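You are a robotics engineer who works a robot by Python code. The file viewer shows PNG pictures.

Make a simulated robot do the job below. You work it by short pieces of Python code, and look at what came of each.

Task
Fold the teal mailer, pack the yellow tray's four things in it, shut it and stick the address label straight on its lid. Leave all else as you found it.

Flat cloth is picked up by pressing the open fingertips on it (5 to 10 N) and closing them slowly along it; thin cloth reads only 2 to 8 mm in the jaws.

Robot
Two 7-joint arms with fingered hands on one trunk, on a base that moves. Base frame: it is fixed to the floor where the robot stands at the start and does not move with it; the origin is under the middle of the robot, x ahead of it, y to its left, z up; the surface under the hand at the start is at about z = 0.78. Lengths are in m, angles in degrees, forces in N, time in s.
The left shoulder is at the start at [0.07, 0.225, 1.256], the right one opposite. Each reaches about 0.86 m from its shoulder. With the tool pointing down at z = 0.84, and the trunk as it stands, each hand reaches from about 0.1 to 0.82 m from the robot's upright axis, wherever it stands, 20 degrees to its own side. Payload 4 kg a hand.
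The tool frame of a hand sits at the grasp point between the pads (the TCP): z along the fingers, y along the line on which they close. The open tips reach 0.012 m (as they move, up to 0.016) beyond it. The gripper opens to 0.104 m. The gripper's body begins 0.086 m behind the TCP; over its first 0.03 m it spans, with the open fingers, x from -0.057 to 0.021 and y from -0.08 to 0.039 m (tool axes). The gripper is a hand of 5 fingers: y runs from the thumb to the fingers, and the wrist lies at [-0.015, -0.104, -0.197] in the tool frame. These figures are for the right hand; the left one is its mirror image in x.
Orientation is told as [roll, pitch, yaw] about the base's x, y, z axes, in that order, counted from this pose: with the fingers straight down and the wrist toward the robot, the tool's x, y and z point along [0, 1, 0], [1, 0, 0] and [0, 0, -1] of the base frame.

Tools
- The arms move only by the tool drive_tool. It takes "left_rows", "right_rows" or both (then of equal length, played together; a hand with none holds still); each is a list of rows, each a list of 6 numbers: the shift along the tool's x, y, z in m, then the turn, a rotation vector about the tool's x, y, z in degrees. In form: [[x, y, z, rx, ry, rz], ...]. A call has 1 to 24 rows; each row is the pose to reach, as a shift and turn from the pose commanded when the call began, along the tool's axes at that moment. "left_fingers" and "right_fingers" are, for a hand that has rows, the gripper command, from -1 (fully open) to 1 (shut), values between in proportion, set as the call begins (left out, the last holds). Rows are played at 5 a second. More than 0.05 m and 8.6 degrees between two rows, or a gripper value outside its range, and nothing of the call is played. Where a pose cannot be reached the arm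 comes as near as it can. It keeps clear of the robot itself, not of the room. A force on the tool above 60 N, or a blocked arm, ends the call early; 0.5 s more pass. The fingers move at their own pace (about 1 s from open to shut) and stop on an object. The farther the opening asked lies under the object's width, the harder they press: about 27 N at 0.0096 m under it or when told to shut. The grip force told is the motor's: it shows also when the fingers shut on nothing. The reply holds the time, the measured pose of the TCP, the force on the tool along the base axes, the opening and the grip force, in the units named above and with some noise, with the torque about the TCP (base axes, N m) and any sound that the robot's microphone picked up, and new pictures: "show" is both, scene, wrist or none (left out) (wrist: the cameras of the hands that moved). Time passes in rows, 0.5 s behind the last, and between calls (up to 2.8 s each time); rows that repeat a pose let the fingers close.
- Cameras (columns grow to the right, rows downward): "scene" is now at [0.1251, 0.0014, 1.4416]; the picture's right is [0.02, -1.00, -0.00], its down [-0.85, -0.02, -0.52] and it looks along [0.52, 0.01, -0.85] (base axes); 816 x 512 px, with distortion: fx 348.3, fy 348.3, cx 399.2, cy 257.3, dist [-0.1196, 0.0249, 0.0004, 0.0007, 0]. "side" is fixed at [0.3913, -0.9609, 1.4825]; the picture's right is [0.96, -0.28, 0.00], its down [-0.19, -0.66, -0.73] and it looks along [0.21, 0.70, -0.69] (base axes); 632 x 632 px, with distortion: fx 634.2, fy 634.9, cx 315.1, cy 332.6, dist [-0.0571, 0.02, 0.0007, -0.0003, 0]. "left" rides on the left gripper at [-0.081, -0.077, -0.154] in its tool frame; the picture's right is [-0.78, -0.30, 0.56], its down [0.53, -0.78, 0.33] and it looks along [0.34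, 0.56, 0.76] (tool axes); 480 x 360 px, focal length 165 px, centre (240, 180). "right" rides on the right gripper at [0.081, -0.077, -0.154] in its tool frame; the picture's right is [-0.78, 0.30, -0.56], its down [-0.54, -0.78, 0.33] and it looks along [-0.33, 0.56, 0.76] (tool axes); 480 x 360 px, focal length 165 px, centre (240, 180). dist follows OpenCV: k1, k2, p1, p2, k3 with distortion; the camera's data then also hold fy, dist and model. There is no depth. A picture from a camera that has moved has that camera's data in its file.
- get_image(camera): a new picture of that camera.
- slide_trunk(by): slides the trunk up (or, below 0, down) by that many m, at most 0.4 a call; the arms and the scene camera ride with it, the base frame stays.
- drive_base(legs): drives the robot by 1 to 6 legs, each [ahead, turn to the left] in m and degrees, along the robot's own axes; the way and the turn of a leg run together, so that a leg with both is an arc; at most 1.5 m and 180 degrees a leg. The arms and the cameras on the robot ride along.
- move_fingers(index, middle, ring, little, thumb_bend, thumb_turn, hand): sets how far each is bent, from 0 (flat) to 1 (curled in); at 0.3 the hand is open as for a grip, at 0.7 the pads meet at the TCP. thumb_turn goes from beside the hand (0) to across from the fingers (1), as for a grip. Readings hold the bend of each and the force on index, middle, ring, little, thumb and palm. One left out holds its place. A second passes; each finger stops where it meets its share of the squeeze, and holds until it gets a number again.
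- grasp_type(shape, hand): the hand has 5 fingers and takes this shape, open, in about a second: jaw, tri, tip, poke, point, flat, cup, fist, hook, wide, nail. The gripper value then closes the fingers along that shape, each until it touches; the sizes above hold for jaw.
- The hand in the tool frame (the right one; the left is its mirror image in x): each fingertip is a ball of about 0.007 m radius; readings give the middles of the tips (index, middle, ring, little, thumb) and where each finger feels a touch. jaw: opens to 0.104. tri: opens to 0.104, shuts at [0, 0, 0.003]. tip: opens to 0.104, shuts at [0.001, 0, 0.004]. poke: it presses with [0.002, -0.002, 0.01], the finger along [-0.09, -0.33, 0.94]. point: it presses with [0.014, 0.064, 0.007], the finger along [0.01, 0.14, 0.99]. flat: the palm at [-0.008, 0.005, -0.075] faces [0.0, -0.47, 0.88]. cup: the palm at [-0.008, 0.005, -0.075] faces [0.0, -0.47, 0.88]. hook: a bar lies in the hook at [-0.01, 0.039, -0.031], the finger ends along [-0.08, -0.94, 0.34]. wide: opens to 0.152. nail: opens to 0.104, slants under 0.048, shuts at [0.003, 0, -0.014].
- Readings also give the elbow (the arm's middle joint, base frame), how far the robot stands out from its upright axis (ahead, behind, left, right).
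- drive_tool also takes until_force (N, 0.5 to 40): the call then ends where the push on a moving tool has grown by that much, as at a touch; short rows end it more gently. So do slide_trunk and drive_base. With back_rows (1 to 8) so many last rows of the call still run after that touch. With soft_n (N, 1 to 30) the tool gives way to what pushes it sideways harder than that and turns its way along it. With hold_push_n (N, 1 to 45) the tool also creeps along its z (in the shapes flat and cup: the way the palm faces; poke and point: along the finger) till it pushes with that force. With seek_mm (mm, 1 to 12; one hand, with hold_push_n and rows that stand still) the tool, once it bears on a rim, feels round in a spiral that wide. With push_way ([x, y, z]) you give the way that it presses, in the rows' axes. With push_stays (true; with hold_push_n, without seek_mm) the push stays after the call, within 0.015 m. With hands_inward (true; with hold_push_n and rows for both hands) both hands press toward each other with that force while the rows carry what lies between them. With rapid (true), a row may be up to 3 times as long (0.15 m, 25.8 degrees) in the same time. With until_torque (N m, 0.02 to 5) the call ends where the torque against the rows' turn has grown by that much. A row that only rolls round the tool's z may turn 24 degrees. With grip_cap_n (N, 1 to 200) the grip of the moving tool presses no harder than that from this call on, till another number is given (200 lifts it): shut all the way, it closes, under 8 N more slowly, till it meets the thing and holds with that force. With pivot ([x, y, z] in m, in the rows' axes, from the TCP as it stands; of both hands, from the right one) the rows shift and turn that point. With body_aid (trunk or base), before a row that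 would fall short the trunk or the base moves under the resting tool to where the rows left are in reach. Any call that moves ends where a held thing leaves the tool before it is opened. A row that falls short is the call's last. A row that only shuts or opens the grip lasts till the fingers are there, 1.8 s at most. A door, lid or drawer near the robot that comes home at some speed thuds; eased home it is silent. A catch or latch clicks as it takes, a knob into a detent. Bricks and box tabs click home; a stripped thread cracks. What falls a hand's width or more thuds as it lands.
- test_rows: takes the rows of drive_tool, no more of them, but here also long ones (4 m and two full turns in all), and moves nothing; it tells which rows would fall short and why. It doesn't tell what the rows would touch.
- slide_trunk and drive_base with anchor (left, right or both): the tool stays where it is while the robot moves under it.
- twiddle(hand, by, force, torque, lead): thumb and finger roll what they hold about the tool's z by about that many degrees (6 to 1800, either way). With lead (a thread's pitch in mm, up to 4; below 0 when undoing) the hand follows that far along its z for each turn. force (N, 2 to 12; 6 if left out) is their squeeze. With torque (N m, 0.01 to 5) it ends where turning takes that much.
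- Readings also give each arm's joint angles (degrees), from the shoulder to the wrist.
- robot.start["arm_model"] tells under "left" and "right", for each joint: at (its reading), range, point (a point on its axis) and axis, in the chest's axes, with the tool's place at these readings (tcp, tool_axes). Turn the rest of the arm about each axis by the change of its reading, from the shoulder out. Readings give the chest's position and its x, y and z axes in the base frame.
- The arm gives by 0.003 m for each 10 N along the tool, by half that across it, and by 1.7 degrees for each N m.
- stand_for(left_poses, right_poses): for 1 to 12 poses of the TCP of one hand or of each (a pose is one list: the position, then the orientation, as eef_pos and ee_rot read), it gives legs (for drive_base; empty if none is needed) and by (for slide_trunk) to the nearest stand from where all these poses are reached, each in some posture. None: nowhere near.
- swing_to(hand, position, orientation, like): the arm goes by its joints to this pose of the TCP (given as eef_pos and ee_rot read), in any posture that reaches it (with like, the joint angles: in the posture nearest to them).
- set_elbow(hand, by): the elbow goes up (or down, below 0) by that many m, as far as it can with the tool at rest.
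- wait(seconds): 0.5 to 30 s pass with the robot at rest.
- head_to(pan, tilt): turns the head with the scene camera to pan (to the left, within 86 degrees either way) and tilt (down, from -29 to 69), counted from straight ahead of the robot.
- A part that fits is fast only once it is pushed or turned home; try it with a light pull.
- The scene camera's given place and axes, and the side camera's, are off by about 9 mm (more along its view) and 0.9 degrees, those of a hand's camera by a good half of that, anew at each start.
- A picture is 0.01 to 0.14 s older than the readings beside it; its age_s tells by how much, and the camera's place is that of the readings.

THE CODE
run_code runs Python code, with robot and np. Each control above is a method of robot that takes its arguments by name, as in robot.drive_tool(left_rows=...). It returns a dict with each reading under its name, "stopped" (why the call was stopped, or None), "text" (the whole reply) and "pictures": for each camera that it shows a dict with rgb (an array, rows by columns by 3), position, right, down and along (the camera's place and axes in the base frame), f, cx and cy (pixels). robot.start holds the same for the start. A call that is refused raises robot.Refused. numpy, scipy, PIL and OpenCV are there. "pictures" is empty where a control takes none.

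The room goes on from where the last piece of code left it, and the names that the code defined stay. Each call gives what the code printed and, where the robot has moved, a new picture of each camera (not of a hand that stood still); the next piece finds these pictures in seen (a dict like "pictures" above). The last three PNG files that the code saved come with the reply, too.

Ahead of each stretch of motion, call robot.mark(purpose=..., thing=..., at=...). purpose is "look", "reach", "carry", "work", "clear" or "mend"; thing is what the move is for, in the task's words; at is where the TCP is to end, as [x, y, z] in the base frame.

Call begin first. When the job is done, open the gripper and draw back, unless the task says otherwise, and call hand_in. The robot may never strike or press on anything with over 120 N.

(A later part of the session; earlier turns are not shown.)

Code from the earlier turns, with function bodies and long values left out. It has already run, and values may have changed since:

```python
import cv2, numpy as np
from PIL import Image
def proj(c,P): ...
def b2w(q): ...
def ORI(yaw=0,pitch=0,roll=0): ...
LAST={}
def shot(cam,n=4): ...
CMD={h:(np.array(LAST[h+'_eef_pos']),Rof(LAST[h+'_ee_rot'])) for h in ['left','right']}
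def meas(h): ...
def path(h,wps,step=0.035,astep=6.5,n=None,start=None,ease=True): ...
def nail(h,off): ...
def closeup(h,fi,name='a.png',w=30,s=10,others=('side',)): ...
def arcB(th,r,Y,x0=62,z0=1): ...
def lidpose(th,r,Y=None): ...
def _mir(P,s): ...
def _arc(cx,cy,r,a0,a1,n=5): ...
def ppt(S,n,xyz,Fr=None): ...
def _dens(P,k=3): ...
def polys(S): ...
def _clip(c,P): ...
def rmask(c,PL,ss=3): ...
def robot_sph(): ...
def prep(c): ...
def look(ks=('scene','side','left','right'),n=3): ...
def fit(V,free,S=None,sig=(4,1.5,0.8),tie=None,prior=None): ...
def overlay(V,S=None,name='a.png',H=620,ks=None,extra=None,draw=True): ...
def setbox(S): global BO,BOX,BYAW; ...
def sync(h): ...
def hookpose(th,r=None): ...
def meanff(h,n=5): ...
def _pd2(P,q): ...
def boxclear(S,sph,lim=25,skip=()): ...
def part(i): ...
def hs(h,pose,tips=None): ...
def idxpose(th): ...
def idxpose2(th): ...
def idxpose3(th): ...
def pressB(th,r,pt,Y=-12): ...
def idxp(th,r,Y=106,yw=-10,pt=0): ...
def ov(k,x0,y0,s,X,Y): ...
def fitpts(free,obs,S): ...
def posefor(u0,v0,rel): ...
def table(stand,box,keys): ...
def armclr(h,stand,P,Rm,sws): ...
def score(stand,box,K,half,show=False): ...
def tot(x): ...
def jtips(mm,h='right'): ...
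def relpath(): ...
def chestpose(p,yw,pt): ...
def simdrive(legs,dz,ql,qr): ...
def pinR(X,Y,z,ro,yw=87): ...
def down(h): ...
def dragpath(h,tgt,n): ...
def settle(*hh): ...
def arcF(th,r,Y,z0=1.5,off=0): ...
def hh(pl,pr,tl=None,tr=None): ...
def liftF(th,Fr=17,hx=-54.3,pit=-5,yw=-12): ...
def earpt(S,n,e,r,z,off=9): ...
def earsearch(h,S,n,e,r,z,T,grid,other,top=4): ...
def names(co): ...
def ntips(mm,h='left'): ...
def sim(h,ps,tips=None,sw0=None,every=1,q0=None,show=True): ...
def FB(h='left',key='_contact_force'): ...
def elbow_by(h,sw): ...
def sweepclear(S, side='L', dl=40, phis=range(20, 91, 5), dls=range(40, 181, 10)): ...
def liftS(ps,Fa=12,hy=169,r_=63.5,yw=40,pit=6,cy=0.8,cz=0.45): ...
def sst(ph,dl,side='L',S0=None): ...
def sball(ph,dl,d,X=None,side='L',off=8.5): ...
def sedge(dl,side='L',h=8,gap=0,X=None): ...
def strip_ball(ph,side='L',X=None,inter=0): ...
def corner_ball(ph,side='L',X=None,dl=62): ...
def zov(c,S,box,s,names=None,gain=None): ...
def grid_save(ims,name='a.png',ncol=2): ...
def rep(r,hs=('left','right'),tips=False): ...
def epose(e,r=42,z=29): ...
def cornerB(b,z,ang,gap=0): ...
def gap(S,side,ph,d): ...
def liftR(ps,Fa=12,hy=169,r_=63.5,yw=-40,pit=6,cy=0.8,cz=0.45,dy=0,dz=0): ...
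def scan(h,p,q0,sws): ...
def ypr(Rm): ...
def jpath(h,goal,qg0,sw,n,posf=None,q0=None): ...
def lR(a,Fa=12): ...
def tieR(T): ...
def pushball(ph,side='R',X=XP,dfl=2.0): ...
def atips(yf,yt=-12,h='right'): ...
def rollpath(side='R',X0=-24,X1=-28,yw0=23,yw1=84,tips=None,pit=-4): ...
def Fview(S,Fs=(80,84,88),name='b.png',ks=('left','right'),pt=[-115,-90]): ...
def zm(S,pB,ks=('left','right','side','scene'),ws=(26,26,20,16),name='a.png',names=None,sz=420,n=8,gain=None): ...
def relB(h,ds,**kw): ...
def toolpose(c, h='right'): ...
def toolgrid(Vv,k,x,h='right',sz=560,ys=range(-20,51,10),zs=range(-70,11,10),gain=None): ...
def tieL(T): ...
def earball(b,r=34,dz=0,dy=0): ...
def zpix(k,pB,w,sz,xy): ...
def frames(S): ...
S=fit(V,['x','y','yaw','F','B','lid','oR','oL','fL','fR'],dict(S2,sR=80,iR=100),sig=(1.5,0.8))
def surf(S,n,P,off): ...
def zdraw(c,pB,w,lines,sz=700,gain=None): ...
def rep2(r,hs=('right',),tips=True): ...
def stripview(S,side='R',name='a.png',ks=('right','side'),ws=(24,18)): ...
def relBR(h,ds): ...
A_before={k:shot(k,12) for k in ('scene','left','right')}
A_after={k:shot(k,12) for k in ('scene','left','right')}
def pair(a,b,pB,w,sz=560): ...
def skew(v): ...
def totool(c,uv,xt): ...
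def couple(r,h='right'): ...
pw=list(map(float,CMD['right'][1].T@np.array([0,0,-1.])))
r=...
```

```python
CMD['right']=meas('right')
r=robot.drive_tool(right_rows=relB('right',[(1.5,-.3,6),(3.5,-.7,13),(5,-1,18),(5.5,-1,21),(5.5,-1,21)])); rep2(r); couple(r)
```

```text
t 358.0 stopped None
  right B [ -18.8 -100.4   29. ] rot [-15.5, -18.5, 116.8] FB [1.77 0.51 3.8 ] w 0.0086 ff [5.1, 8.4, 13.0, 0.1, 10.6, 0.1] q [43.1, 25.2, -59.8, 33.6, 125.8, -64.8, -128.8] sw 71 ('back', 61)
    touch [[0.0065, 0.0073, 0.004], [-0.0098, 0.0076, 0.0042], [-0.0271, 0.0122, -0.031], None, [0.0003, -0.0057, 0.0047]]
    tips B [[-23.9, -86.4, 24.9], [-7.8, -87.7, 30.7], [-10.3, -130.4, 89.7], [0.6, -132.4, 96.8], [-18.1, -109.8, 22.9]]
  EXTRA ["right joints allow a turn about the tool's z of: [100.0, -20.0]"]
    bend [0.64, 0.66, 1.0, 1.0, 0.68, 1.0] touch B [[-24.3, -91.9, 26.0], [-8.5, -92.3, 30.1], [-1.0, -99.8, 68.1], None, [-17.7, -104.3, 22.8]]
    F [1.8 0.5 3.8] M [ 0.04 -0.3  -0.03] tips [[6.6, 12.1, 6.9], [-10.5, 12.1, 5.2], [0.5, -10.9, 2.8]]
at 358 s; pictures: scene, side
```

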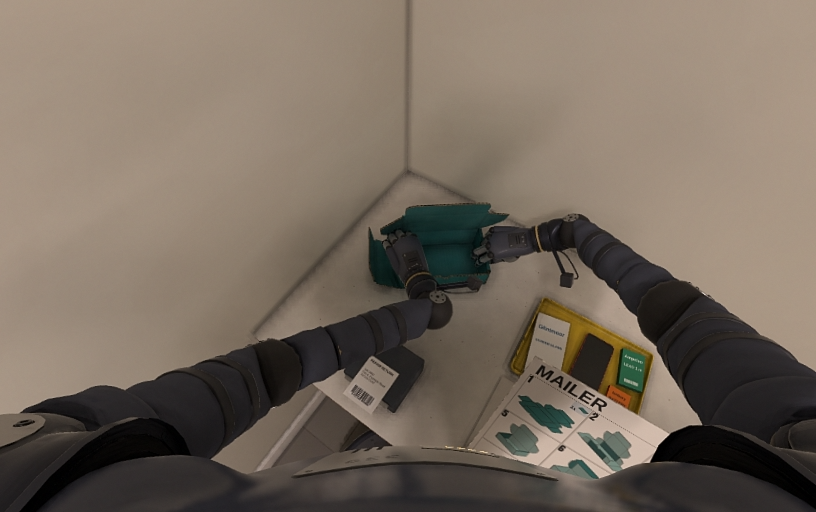

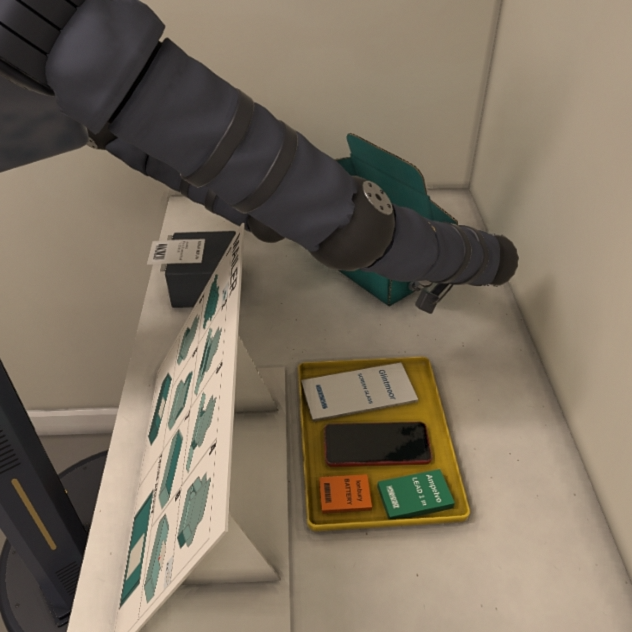

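```python
V=look(n=8)
S=fit(V,['x','y','yaw','B','lid','oR','oL','sL','fL','fR'],dict(S,sR=75,iR=105),sig=(1.5,0.8),tie=tieL)
def footlines(S,side):
    sg=1 if side=='L' else -1; L=[]
    for y,col in ((95,(255,0,0)),(90,(255,255,0))):
        L.append((ppt(S,'base',[(-55,sg*y,1.5),(55,sg*y,1.5)]),col))
    for x in (-43,-21,21,43): L.append((ppt(S,'base',[(x,sg*95,1.5),(x,sg*90,1.5)]),(0,200,255)))
    return L
cs=shot('scene',24); cl=shot('left',12)
Image.fromarray(np.vstack([zdraw(cs,(-10,-96,20),20,footlines(S,'R'),sz=640,gain=4.5),zdraw(cl,(20,-96,10),60,footlines(S,'R'),sz=640)])).save('a.png')
overlay(V,S,'b.png')
```

```text
fit {'x': 756.4, 'y': -96.4, 'yaw': 23.1, 'B': 91.6, 'lid': 19.2, 'oR': 90.2, 'oL': 27.9, 'sL': 27.3, 'fL': 29.1, 'fR': -3.0} sd [0.1 0.3 0.1 0.1 0.1 0.7 0.7 0.6 1.7 1.2] rms 0.063
at 358 s; pictures: a.png, b.png
```

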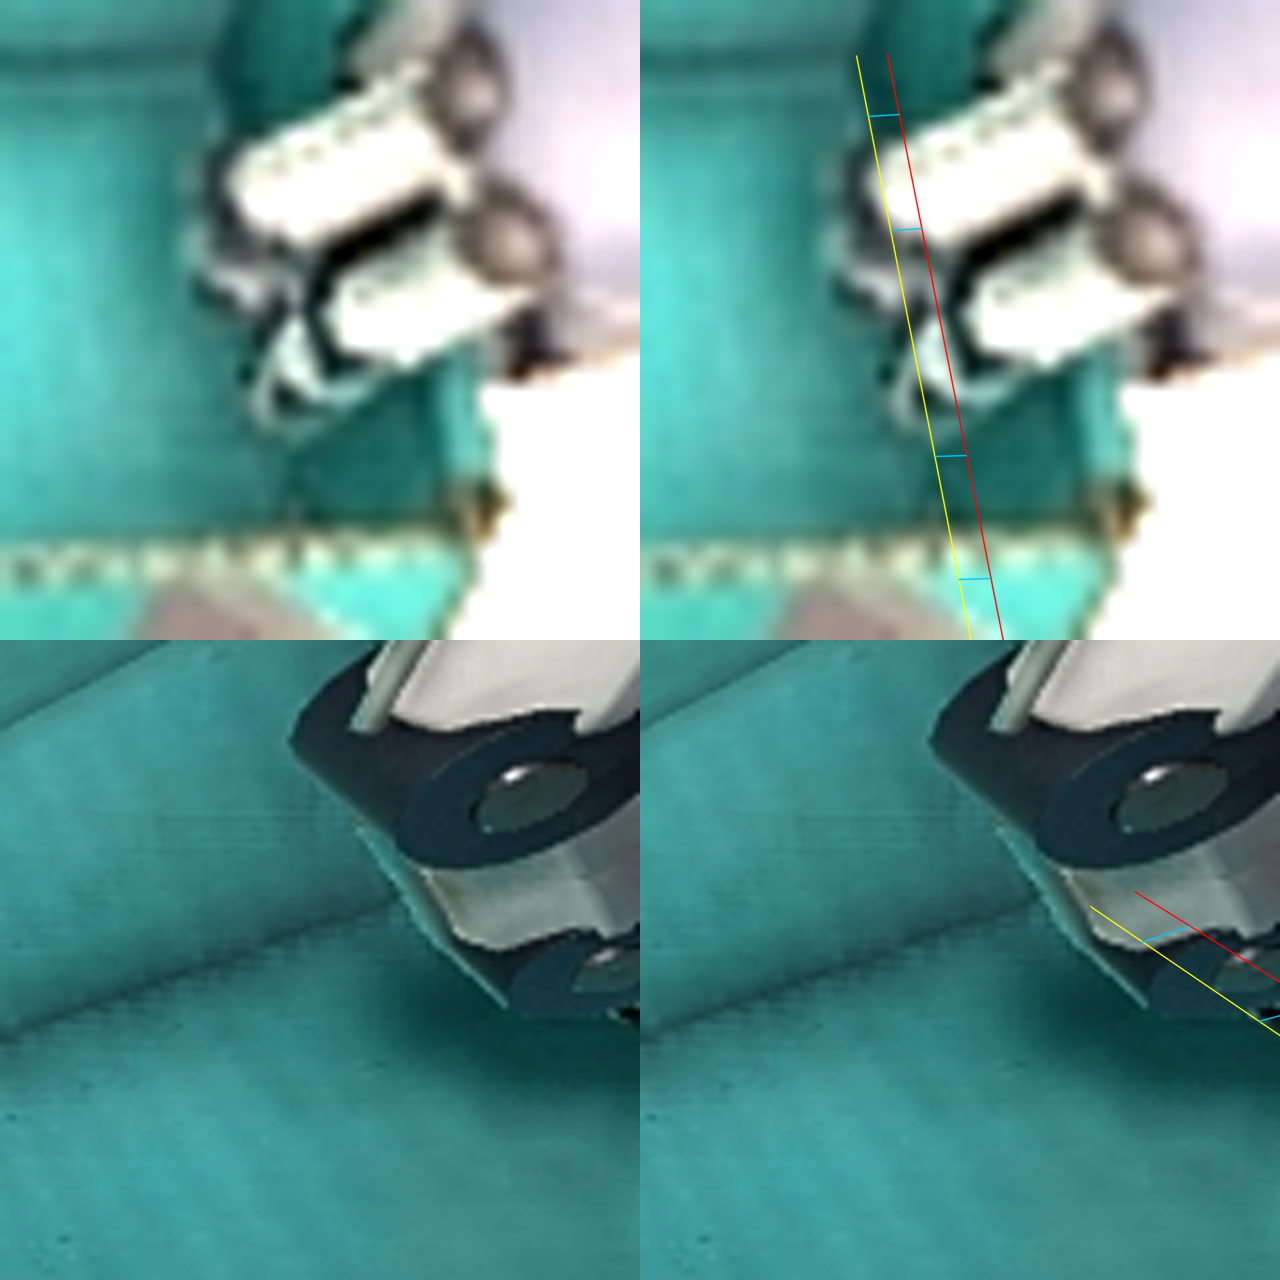

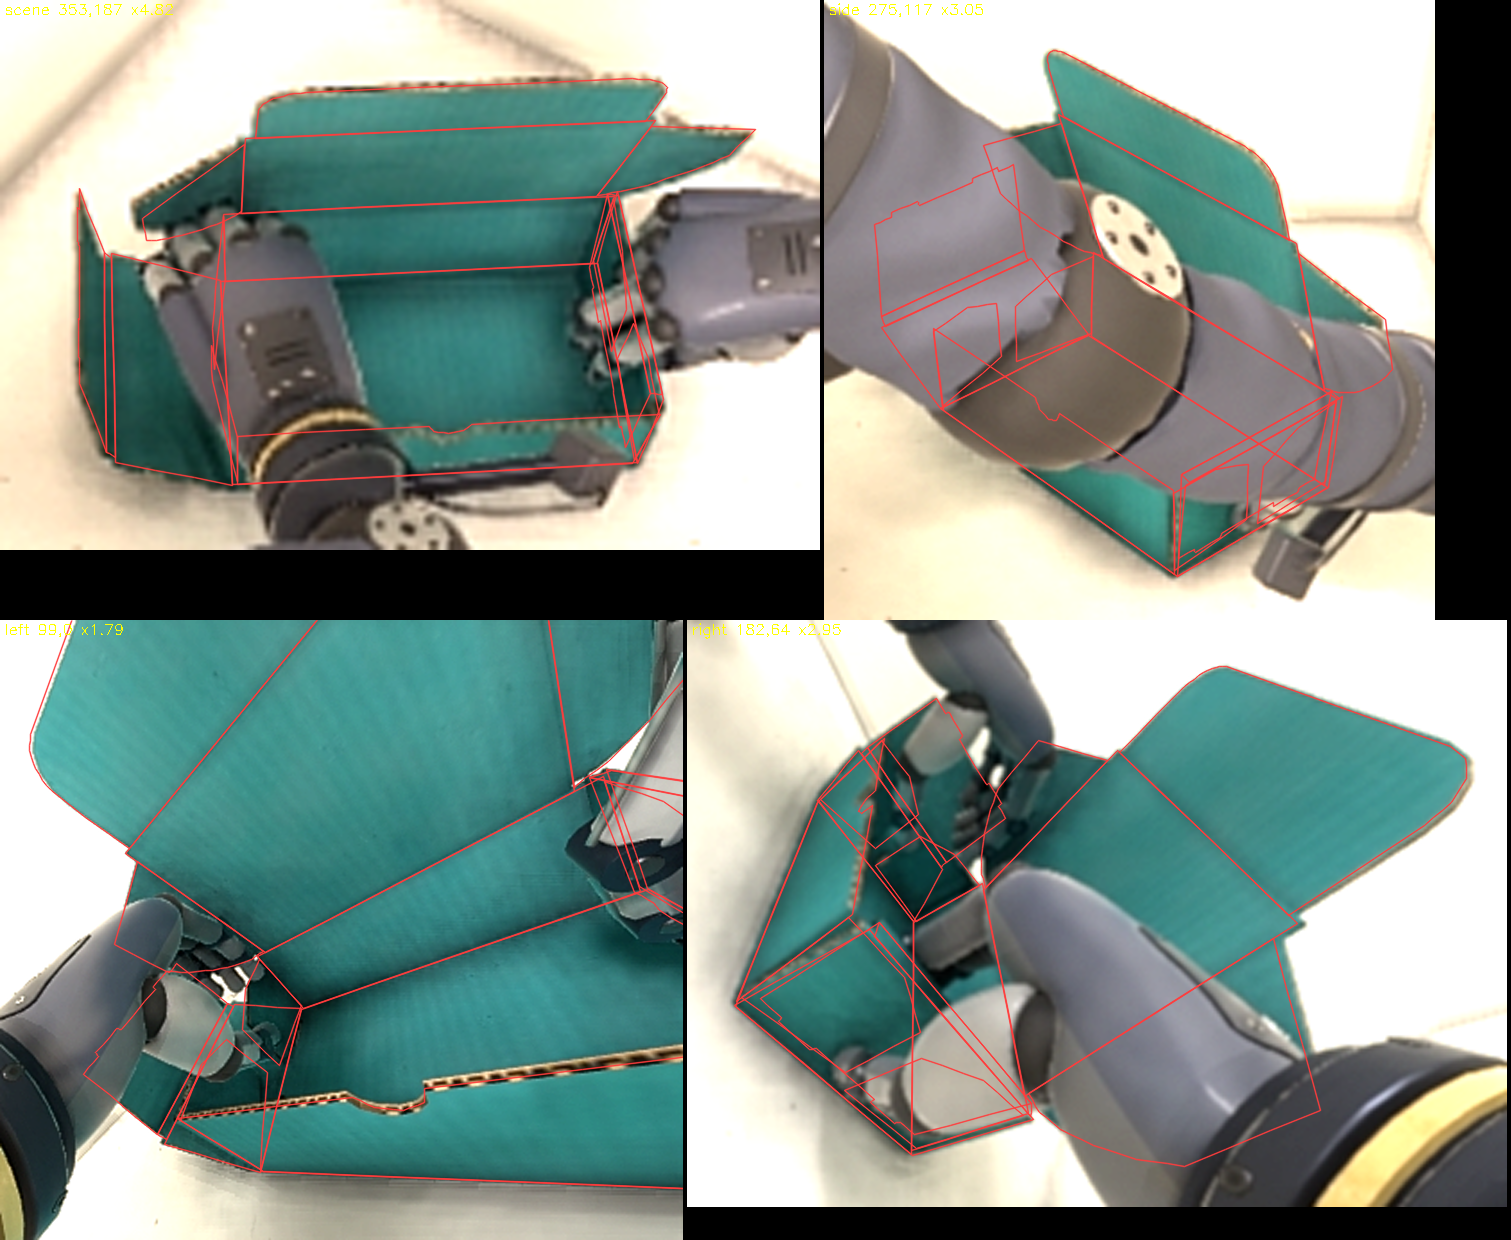

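```python
import matplotlib; matplotlib.use('Agg'); import matplotlib.pyplot as plt
from scipy.ndimage import map_coordinates
fig,ax=plt.subplots(2,1,figsize=(12,9))
for c,lab in ((A_before['scene'],'flush t344'),(A_after['scene'],'open t345'),(cs,'now')):
    for j,row in enumerate((0,1)):
        P=proj(c,ppt(S,'base',[(-24 if row==0 else 52,-95,1.5)]))[0]; xs=np.arange(-10,22,0.25)
        g=np.mean([map_coordinates(c['rgb'][...,1].astype(float),[np.full_like(xs,P[1]+d),P[0]+xs+0.2*d],order=3) for d in (-0.5,0,0.5)],0)
        ax[j].plot(xs,np.log(g/g[:6].mean()),label=lab)
for j,X in enumerate((-24,52)):
    P=proj(cs,ppt(S,'base',[(X,-95,1.5)]))[0]
    for (y,z,col) in ((-90,1.5,'y'),(-95,1.5,'r'),(-95,64.5,'g'),(-104,64.5,'k')):
        Q=proj(cs,ppt(S,'base',[(x,y,z) for x in np.arange(-90,90,1.)])); k=np.abs(Q[:,1]-P[1]).argmin(); ax[j].axvline(Q[k,0]-P[0],color=col,ls='--')
    ax[j].legend(); ax[j].grid()
plt.savefig('a.png',dpi=80)
```

```text
Traceback (most recent call last):
  File "code228", line 2, in <module>
    import matplotlib; matplotlib.use('Agg'); import matplotlib.pyplot as plt
    ^^^^^^^^^^^^^^^^^
ModuleNotFoundError: No module named 'matplotlib'
at 358 s; pictures: none, as the robot has not moved
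```

```python
from scipy.ndimage import map_coordinates
ims=[]
for c in (A_before['scene'],A_after['scene'],cs):
    L=footlines(S,'R')+[(ppt(S,'base',[(-59,-104,64.5),(59,-104,64.5)]),(255,255,255)),(ppt(S,'base',[(-59,-95,64.5),(59,-95,64.5)]),(0,255,0))]
    a=zdraw(c,(0,-96,25),24,L,sz=480,gain=4.2); ims.append(np.vstack([a[:,:480],a[:,480:]]))
Image.fromarray(np.hstack(ims)).save('a.png')
```

```text
at 358 s; pictures: a.png
```

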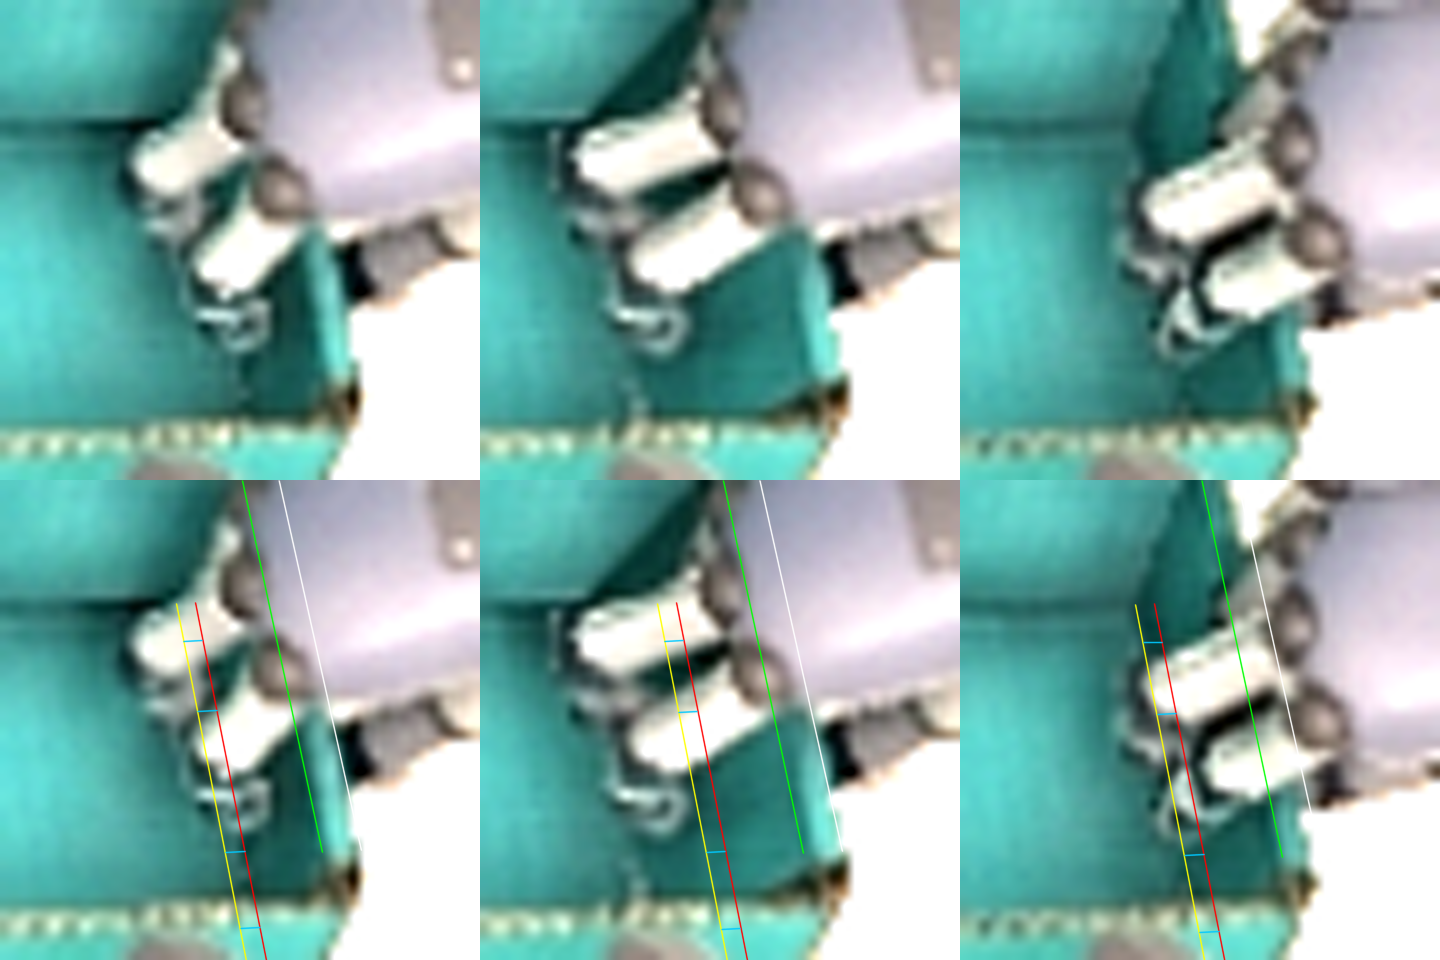

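```python
CMD['right']=meas('right')
rw=relBR('right',[(0,-.8,0,1.5,0,0),(0,-1.7,0,3.3,0,0),(0,-2.8,0,5,0,0),(0,-2.8,0,5,0,0),(0,-2.8,0,5,0,0)])
print(robot.test_rows(right_rows=rw)['text'][:200].split('right fingertips')[0])
r=robot.drive_tool(right_rows=rw); rep2(r,('right','left')); couple(r); print(ypr(meas('right')[1]))
def footview(c,name='a.png'):
    L=footlines(S,'R')+[(ppt(S,'base',[(-59,-104,64.5),(59,-104,64.5)]),(255,255,255)),(ppt(S,'base',[(-59,-95,64.5),(59,-95,64.5)]),(0,255,0))]
    Image.fromarray(zdraw(c,(0,-96,25),24,L,sz=600,gain=4.2)).save(name)
footview(shot('scene',16))
```

```text
every row is in reach

t 359.6 stopped None
  right B [ -16.1 -103.2   26.8] rot [-15.0, -22.8, 116.3] FB [0.32 4.58 6.4 ] w 0.0076 ff [13.4, 8.6, 0.9, 0.1, 15.2, 0.0] q [45.5, 19.7, -57.2, 19.1, 128.4, -72.8, -135.7] sw 68 ('back', 51)
    touch [[0.0096, 0.0206, -0.0347], [-0.01, 0.0068, 0.0035], [-0.0262, 0.0127, -0.0299], None, [0.0002, -0.005, 0.0048]]
    tips B [[-22.2, -89.8, 24.6], [-6.9, -92.2, 29.3], [-7.5, -140.4, 87.5], [3.8, -140.3, 91.8], [-15.4, -110.9, 20.7]]
  left B [ 9.3 87.9 57. ] rot [0.3, -37.0, 38.5] FB [-4.34  0.11 11.5 ] w 0.0309 ff [0.1, 12.0, 0.0, 0.0, 0.0, 0.1] q [27.6, -1.2, -71.6, 57.4, -50.6, -74.7, 106.3] sw 38 ('disp', 55)
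    touch [None, [0.0063, 0.0211, 0.0123], None, None, None]
    tips B [[30.5, 86.9, 66.5], [26.4, 102.9, 66.9], [19.0, 118.3, 70.7], [10.5, 131.3, 80.4], [-7.7, 83.6, 40.0]]
  EXTRA ["right joints allow a turn about the tool's z of: [100.0, 0.0]"]
    bend [0.65, 0.66, 1.0, 1.0, 0.68, 1.0] touch B [[-34.6, -96.8, 63.4], [-5.8, -96.3, 28.7], [1.5, -104.8, 64.6], None, [-15.0, -106.0, 20.5]]
    bend [0.58, 0.58, 0.59, 0.59, 0.57, 1.0] touch B [None, [31.3, 100.0, 59.9], None, None, None]
    F [0.3 4.6 6.4] M [-0.48  0.02 -0.17] tips [[7.3, 11.7, 5.6], [-8.8, 10.8, 4.3], [0.2, -9.5, 2.7]]
[ 91.8 -22.8 -15. ]
at 360 s; pictures: scene, right, side, a.png
```

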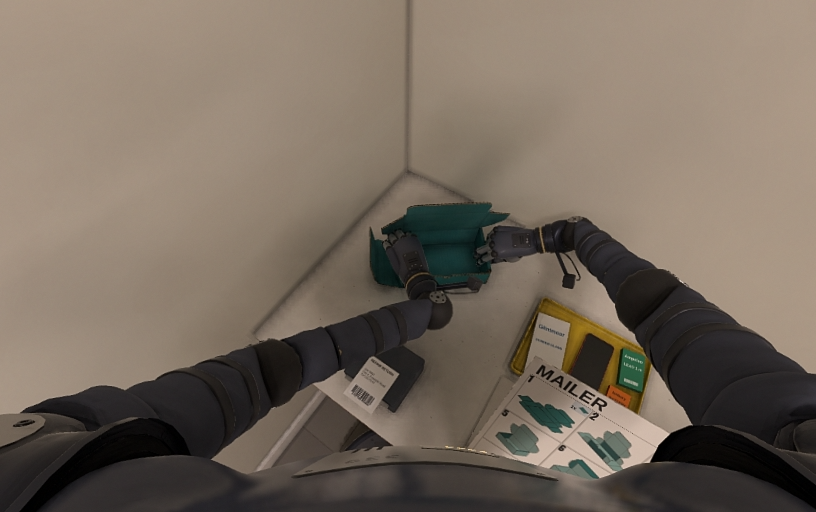

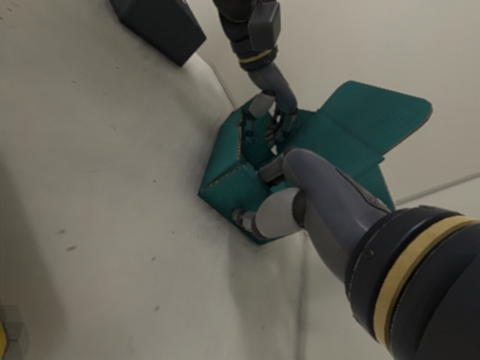

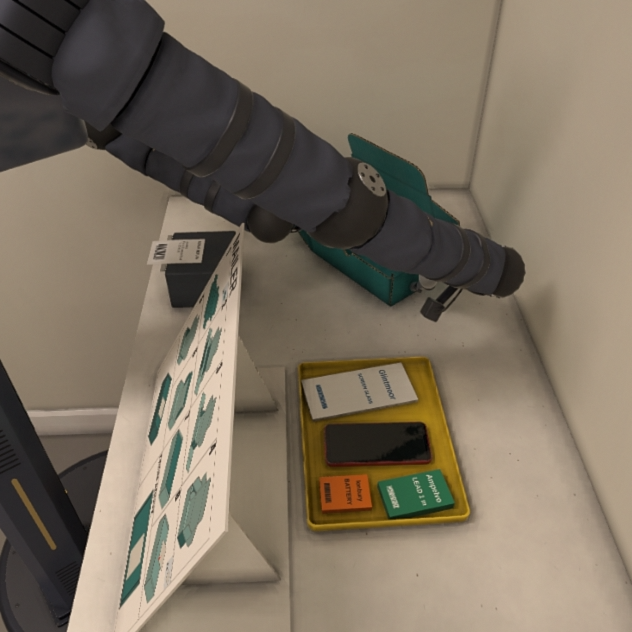

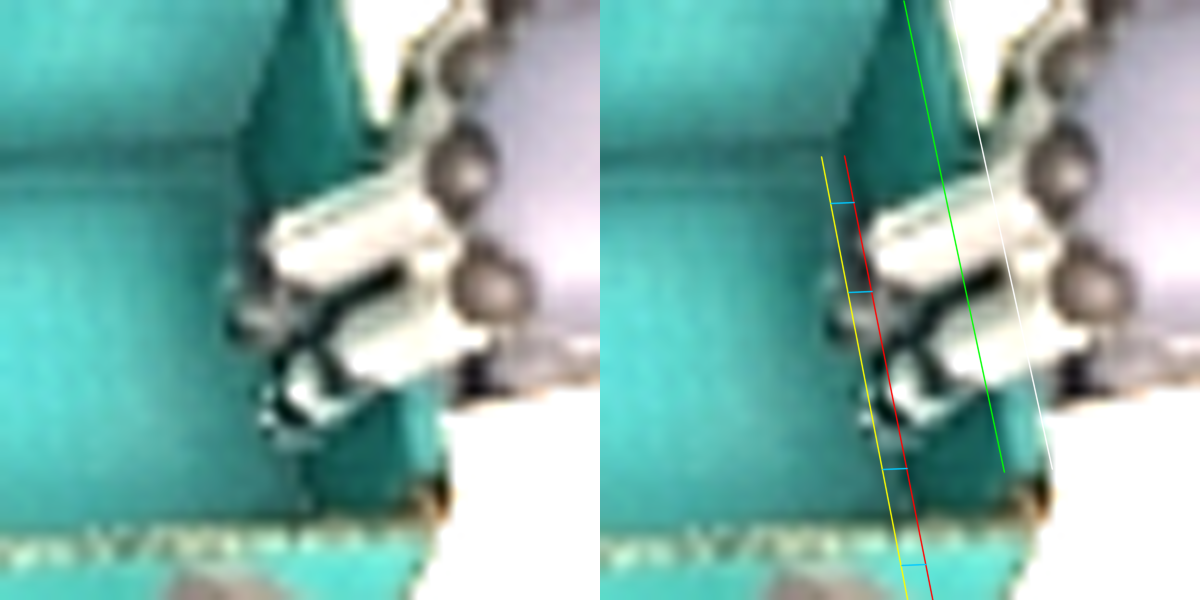

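```python
CMD['right']=meas('right')
rw=relBR('right',[(-.3,.8,.3,-1.5,0,0),(-.7,1.7,.6,-3.3,0,0),(-1,2.8,.5,-5,0,0),(-1,2.8,0,-5,0,0)])
r=robot.drive_tool(right_rows=rw); rep2(r); couple(r); print(ypr(meas('right')[1]))
footview(shot('scene',16))
```

```text
t 360.8 stopped None
  right B [ -21.3 -102.    29.5] rot [-15.3, -18.6, 116.1] FB [ 2.01 -1.13  3.7 ] w 0.0059 ff [7.7, 8.6, 11.6, 0.1, 11.2, 0.1] q [42.3, 26.0, -59.0, 35.1, 125.2, -64.1, -127.8] sw 71 ('back', 62)
    touch [[0.009, 0.019, -0.0348], [-0.0089, 0.0075, 0.003], [-0.027, 0.0159, -0.0309], None, [0.0009, -0.0036, 0.0043]]
    tips B [[-26.2, -89.3, 26.7], [-12.0, -90.9, 31.2], [-12.5, -131.5, 89.0], [-3.4, -134.5, 96.2], [-21.2, -109.2, 24.7]]
  EXTRA ["right joints allow a turn about the tool's z of: [100.0, -20.0]"]
    bend [0.65, 0.66, 0.99, 1.0, 0.68, 1.0] touch B [[-39.4, -94.4, 65.1], [-12.1, -94.4, 31.4], [-3.5, -98.2, 69.6], None, [-21.0, -104.0, 24.2]]
    F [ 2.  -1.1  3.7] M [ 0.04 -0.25 -0.13] tips [[6.2, 11.2, 5.3], [-8.8, 10.8, 4.3], [0.7, -8.4, 2.1]]
[ 91.6 -18.6 -15.3]
at 361 s; pictures: scene, right, side, a.png
```

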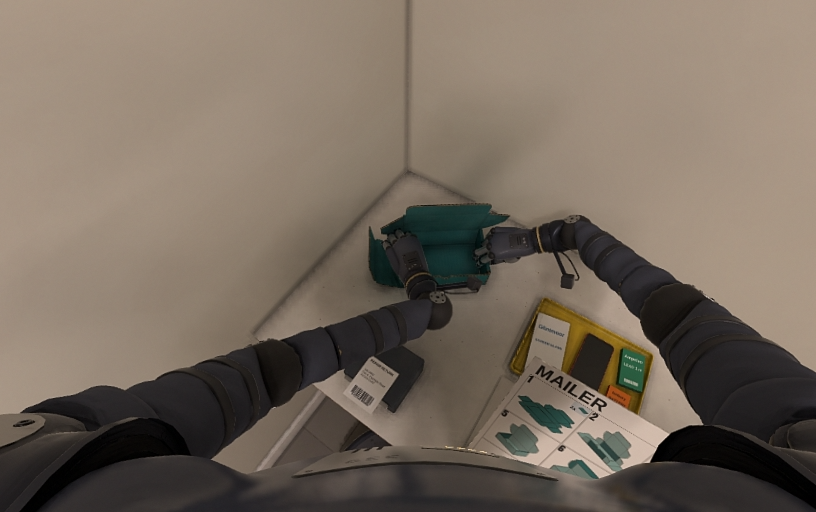

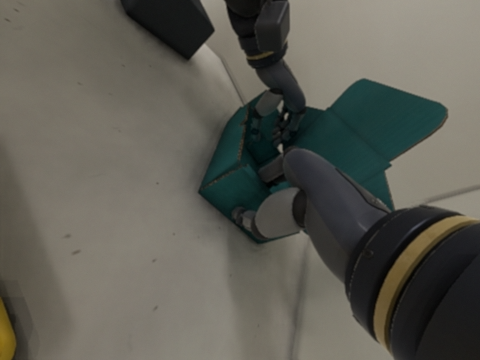

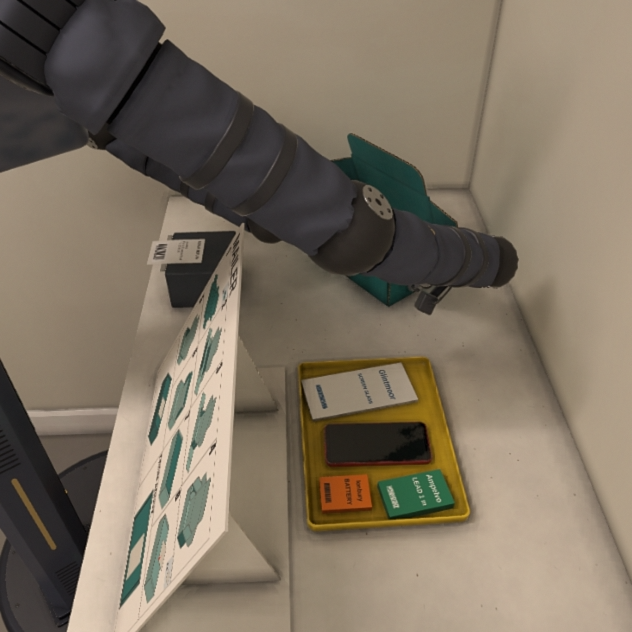

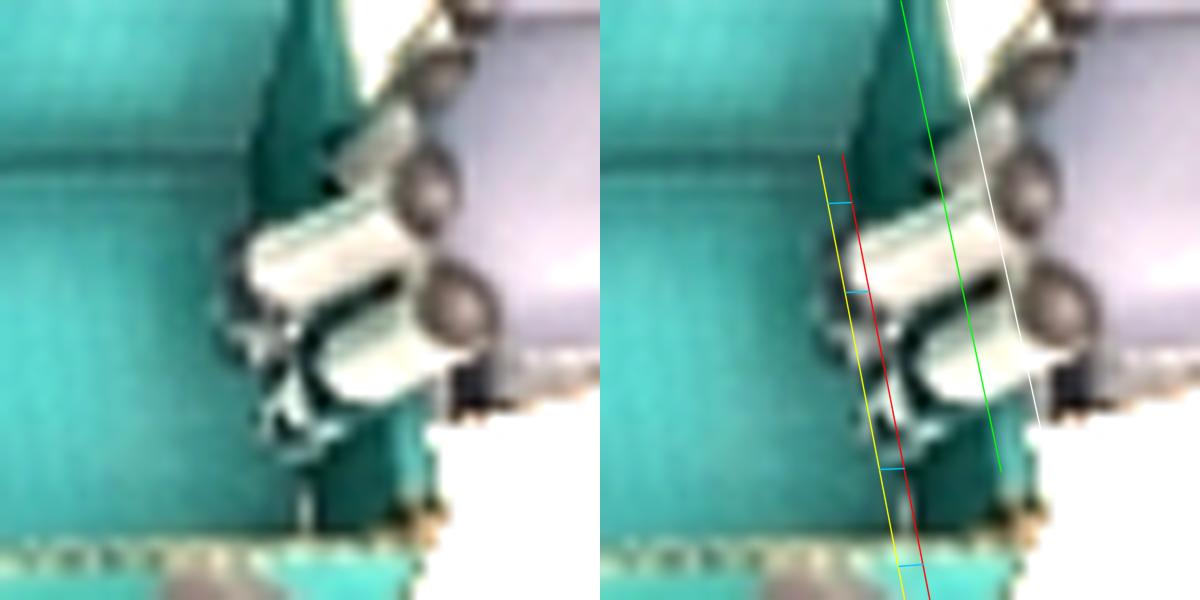

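```python
CMD['right']=meas('right')
pw=list(map(float,CMD['right'][1].T@np.array([0,0,-1.])))
r=robot.drive_tool(right_rows=relB('right',[(-1,0,0),(-2,0,0),(-3,0,0),(-4,0,0),(-4.5,0,0),(-4.5,0,0),(-4.5,0,0),(-4.5,0,0)]),hold_push_n=42,push_way=pw,push_stays=True); rep2(r,('right','left')); couple(r); print(ypr(meas('right')[1]))
footview(shot('scene',16),'b.png'); stripview(S,ks=('right',),ws=(24,))
```

```text
t 362.8 stopped None heard: click, click
  right B [ -19.5 -101.6   28.6] rot [-16.5, -18.7, 117.2] FB [-1.97 -1.19 41.6 ] w 0.0055 ff [6.0, 7.0, 35.1, 0.0, 21.1, 0.0] q [42.9, 24.1, -58.1, 31.3, 125.0, -65.6, -130.8] sw 69 ('back', 62)
    touch [[0.0089, 0.0184, -0.0369], [-0.0089, 0.0044, 0.0026], [-0.0264, 0.0142, -0.0304], None, [0.0016, -0.005, 0.003]]
    tips B [[-23.8, -91.0, 25.9], [-11.0, -90.9, 30.3], [-12.2, -130.5, 88.5], [-2.6, -134.0, 95.6], [-19.6, -110.7, 22.8]]
  left B [ 9.1 87.5 58. ] rot [0.3, -36.8, 38.4] FB [ 1.17 -3.72  7.  ] w 0.0316 ff [0.0, 6.6, 0.0, 0.0, 0.1, 0.0] q [27.6, -1.3, -71.5, 56.9, -50.4, -74.1, 106.5] sw 38 ('disp', 54)
    touch [None, [0.0084, 0.0207, 0.0121], None, None, None]
    tips B [[30.3, 86.4, 67.4], [26.1, 103.7, 68.2], [18.9, 117.8, 71.6], [10.4, 130.9, 81.4], [-7.9, 83.1, 41.1]]
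  EXTRA ["right joints allow a turn about the tool's z of: [100.0, -10.0]", 'heard: click, click']
    bend [0.66, 0.68, 0.99, 1.0, 0.67, 1.0] touch B [[-38.9, -95.6, 65.6], [-10.5, -97.0, 30.0], [-3.0, -99.1, 67.9], None, [-20.1, -105.2, 23.8]]
    bend [0.58, 0.58, 0.59, 0.59, 0.57, 1.0] touch B [None, [30.2, 101.4, 60.7], None, None, None]
    F [-2.  -1.2 41.6] M [-0.39 -0.42  0.1 ] tips [[5.3, 9.3, 4.7], [-8.2, 10.2, 4.2], [1.2, -10.5, 2.3]]
[ 92.7 -18.7 -16.5]
at 363 s; pictures: scene, side, b.png, a.png
```

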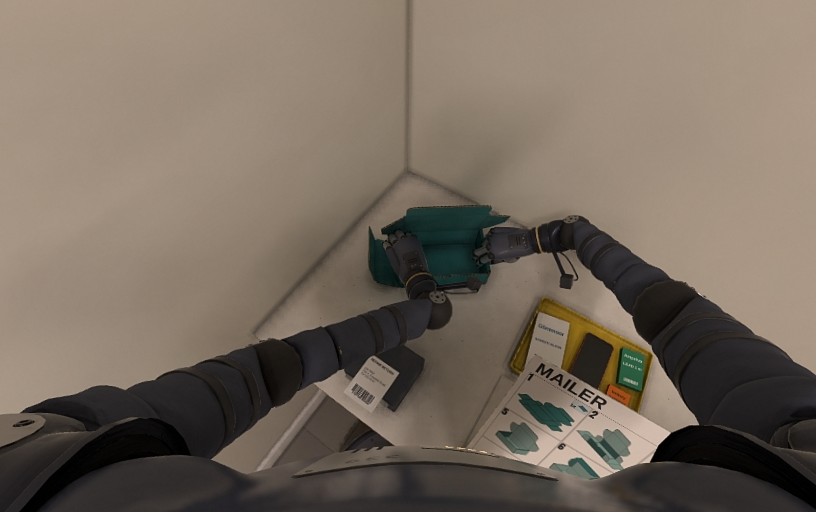

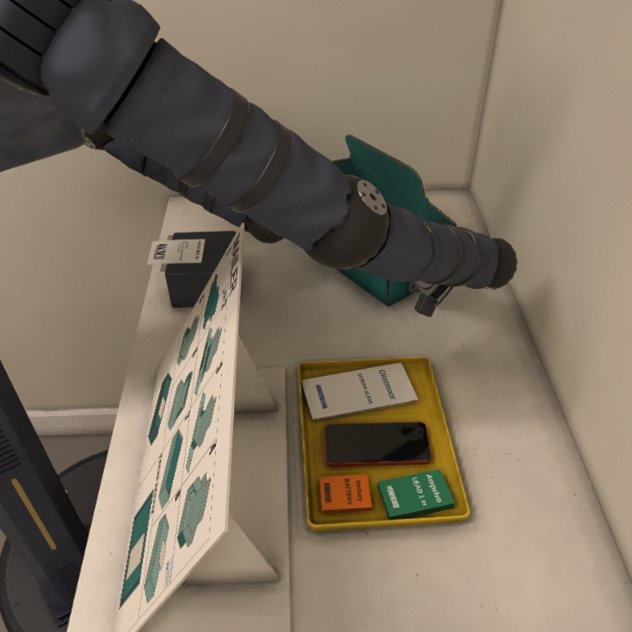

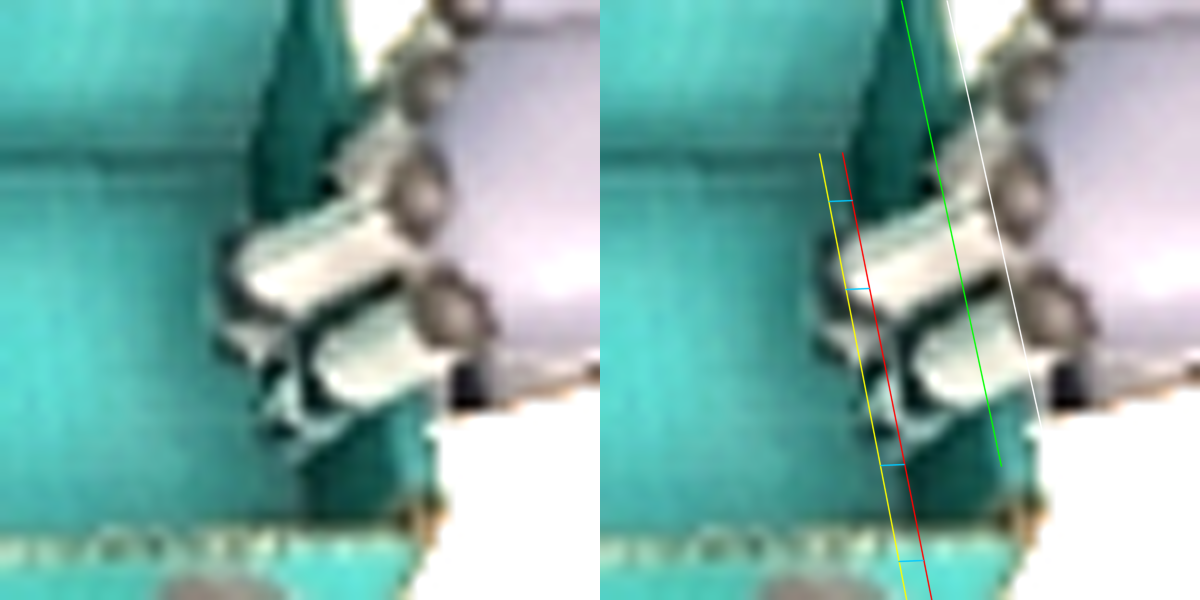

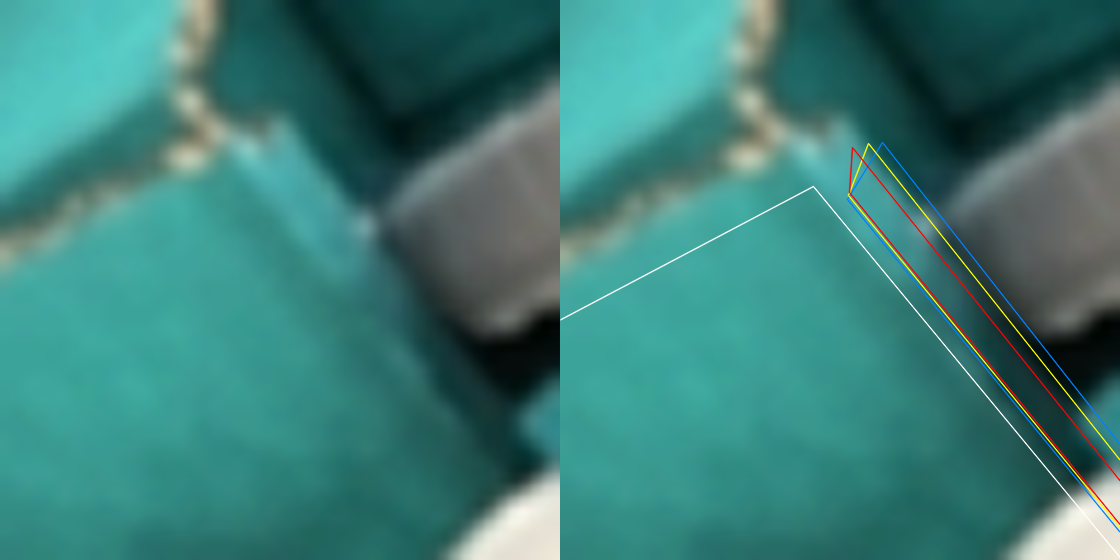

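```python
import linecache
ks=sorted([k for k in linecache.cache if k.startswith('code') and k[4:].isdigit()],key=lambda k:int(k[4:]))
print(ks[0],ks[-1],len(ks))
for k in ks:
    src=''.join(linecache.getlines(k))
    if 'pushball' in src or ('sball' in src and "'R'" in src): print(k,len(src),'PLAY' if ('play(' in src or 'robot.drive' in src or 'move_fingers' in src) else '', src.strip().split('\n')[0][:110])
```

```text
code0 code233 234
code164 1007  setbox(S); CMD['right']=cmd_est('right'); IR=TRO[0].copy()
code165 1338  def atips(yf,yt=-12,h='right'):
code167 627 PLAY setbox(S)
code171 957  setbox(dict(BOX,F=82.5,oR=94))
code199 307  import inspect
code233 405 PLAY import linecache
at 363 s; pictures: none, as the robot has not moved
```

```python
V=look(n=6)
S=fit(V,['x','y','yaw','B','lid','oR','oL','sL','fR'],dict(S,sR=88,iR=92,fL=22),sig=(2,1.2,0.8),tie=tieL); setbox(S)
TC=np.array([[-6.5,12,5],[10.5,12,5],[25.7,-8,-63],[36,-10,-67.5],[0,-11,3]])/1000
for sh in ((0,0),(-40,-20),(-55,-15)):
  for sw in (10,30,50):
    ps=[(b2w(np.array([-19,101,29])+[sh[0],sh[1],0]),ORI(-92,-18.7,ln)) for ln in (16.5,)]+[(b2w(np.array([-19,101,29])+[sh[0],sh[1],0]),ORI(-90,-18.7,5)),(b2w(np.array([-20,100,60])+[sh[0],sh[1],0]),ORI(-88,-5,5))]
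    out=[]
    for P in ps:
        q=np.array(LAST['left_joint angles'],float)
        pp=path('left',[P],start=meas('left'),step=0.03,astep=8)
        o=sim('left',pp,TC,sw0=sw,show=False); e,q,s_,a,b=o[-1]
        out.append('e%.3f sw%d q%s arm%s hand%s'%(e,s_,np.round(q).astype(int).tolist(),min(a.items(),key=lambda x:x[1]),min(b.items(),key=lambda x:x[1])))
    print(sh,sw); print('   '+'\n   '.join(out))
```

```text
fit {'x': 755.8, 'y': -98.9, 'yaw': 22.2, 'B': 94.2, 'lid': 17.3, 'oR': 91.1, 'oL': 25.1, 'sL': 28.0, 'fR': -4.1} sd [0.1 0.2 0.1 0.1 0.1 0.5 0.6 0.5 1.3] rms 0.073
(0, 0) 10
   e0.000 sw79 q[45, 22, -83, 55, -42, 29, 65] arm('wall', 19) hand('wall', 36)
   e0.000 sw95 q[54, 17, -100, 44, -22, 39, 65] arm('wall', 15) hand('wall', 16)
   e0.000 sw141 q[81, 8, -147, 61, 29, 23, 53] arm('wall', 27) hand('wall', 53)
(0, 0) 30
   e0.000 sw63 q[38, 20, -66, 55, -64, 35, 74] arm('wall', 35) hand('wall', 36)
   e0.000 sw80 q[49, 17, -84, 44, -42, 42, 73] arm('wall', 15) hand('wall', 16)
   e0.000 sw139 q[80, 8, -145, 61, 26, 22, 55] arm('wall', 25) hand('wall', 53)
(0, 0) 50
   e0.085 sw141 q[73, 9, -147, 57, -111, -36, 172] arm('wall', 28) hand('wall', 36)
   e0.000 sw60 q[41, 15, -63, 44, -65, 48, 79] arm('wall', 15) hand('wall', 16)
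   e0.000 sw128 q[77, 13, -135, 61, 2, 21, 71] arm('wall', 11) hand('wall', 53)
(-40, -20) 10
   e0.000 sw85 q[47, 25, -92, 66, -37, 19, 65] arm('wall', 7) hand('disp', 48)
   e0.000 sw98 q[55, 21, -105, 57, -19, 28, 65] arm('wall', 9) hand('wall', 56)
   e0.000 sw139 q[82, 7, -147, 71, 44, 15, 39] arm('wall', 27) hand('wall', 93)
(-40, -20) 30
   e0.000 sw73 q[40, 24, -79, 66, -58, 24, 77] arm('wall', 22) hand('disp', 48)
   e0.000 sw86 q[50, 21, -92, 57, -38, 31, 76] arm('wall', 16) hand('wall', 56)
   e0.000 sw135 q[81, 10, -143, 71, 31, 14, 48] arm('wall', 20) hand('wall', 93)
(-40, -20) 50
   e0.014 sw139 q[73, 11, -147, 66, -104, -31, 172] arm('wall', 21) hand('disp', 48)
   e0.000 sw68 q[41, 20, -73, 57, -62, 38, 86] arm('wall', 36) hand('wall', 56)
   e0.000 sw127 q[78, 13, -136, 71, 7, 12, 67] arm('wall', 9) hand('wall', 93)
(-55, -15) 10
   e0.000 sw86 q[47, 27, -93, 70, -36, 17, 65] arm('wall', 0) hand('disp', 45)
   e0.000 sw98 q[55, 23, -106, 62, -19, 26, 65] arm('wall', 0) hand('wall', 61)
   e0.000 sw139 q[83, 9, -147, 75, 52, 13, 30] arm('wall', 21) hand('wall', 97)
(-55, -15) 30
   e0.000 sw75 q[40, 27, -81, 70, -58, 21, 78] arm('wall', 14) hand('disp', 45)
   e0.000 sw87 q[49, 24, -93, 62, -39, 28, 76] arm('wall', 7) hand('wall', 61)
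   e0.000 sw132 q[81, 12, -141, 75, 31, 11, 46] arm('wall', 9) hand('wall', 97)
(-55, -15) 50
   e0.000 sw130 q[70, 16, -140, 70, -111, -26, 172] arm('wall', 3) hand('disp', 45)
   e0.000 sw70 q[40, 23, -75, 62, -63, 36, 87] arm('wall', 27) hand('wall', 61)
   e0.000 sw126 q[78, 15, -136, 75, 7, 9, 65] arm('wall', 1) hand('wall', 97)
at 363 s; pictures: none, as the robot has not moved
```

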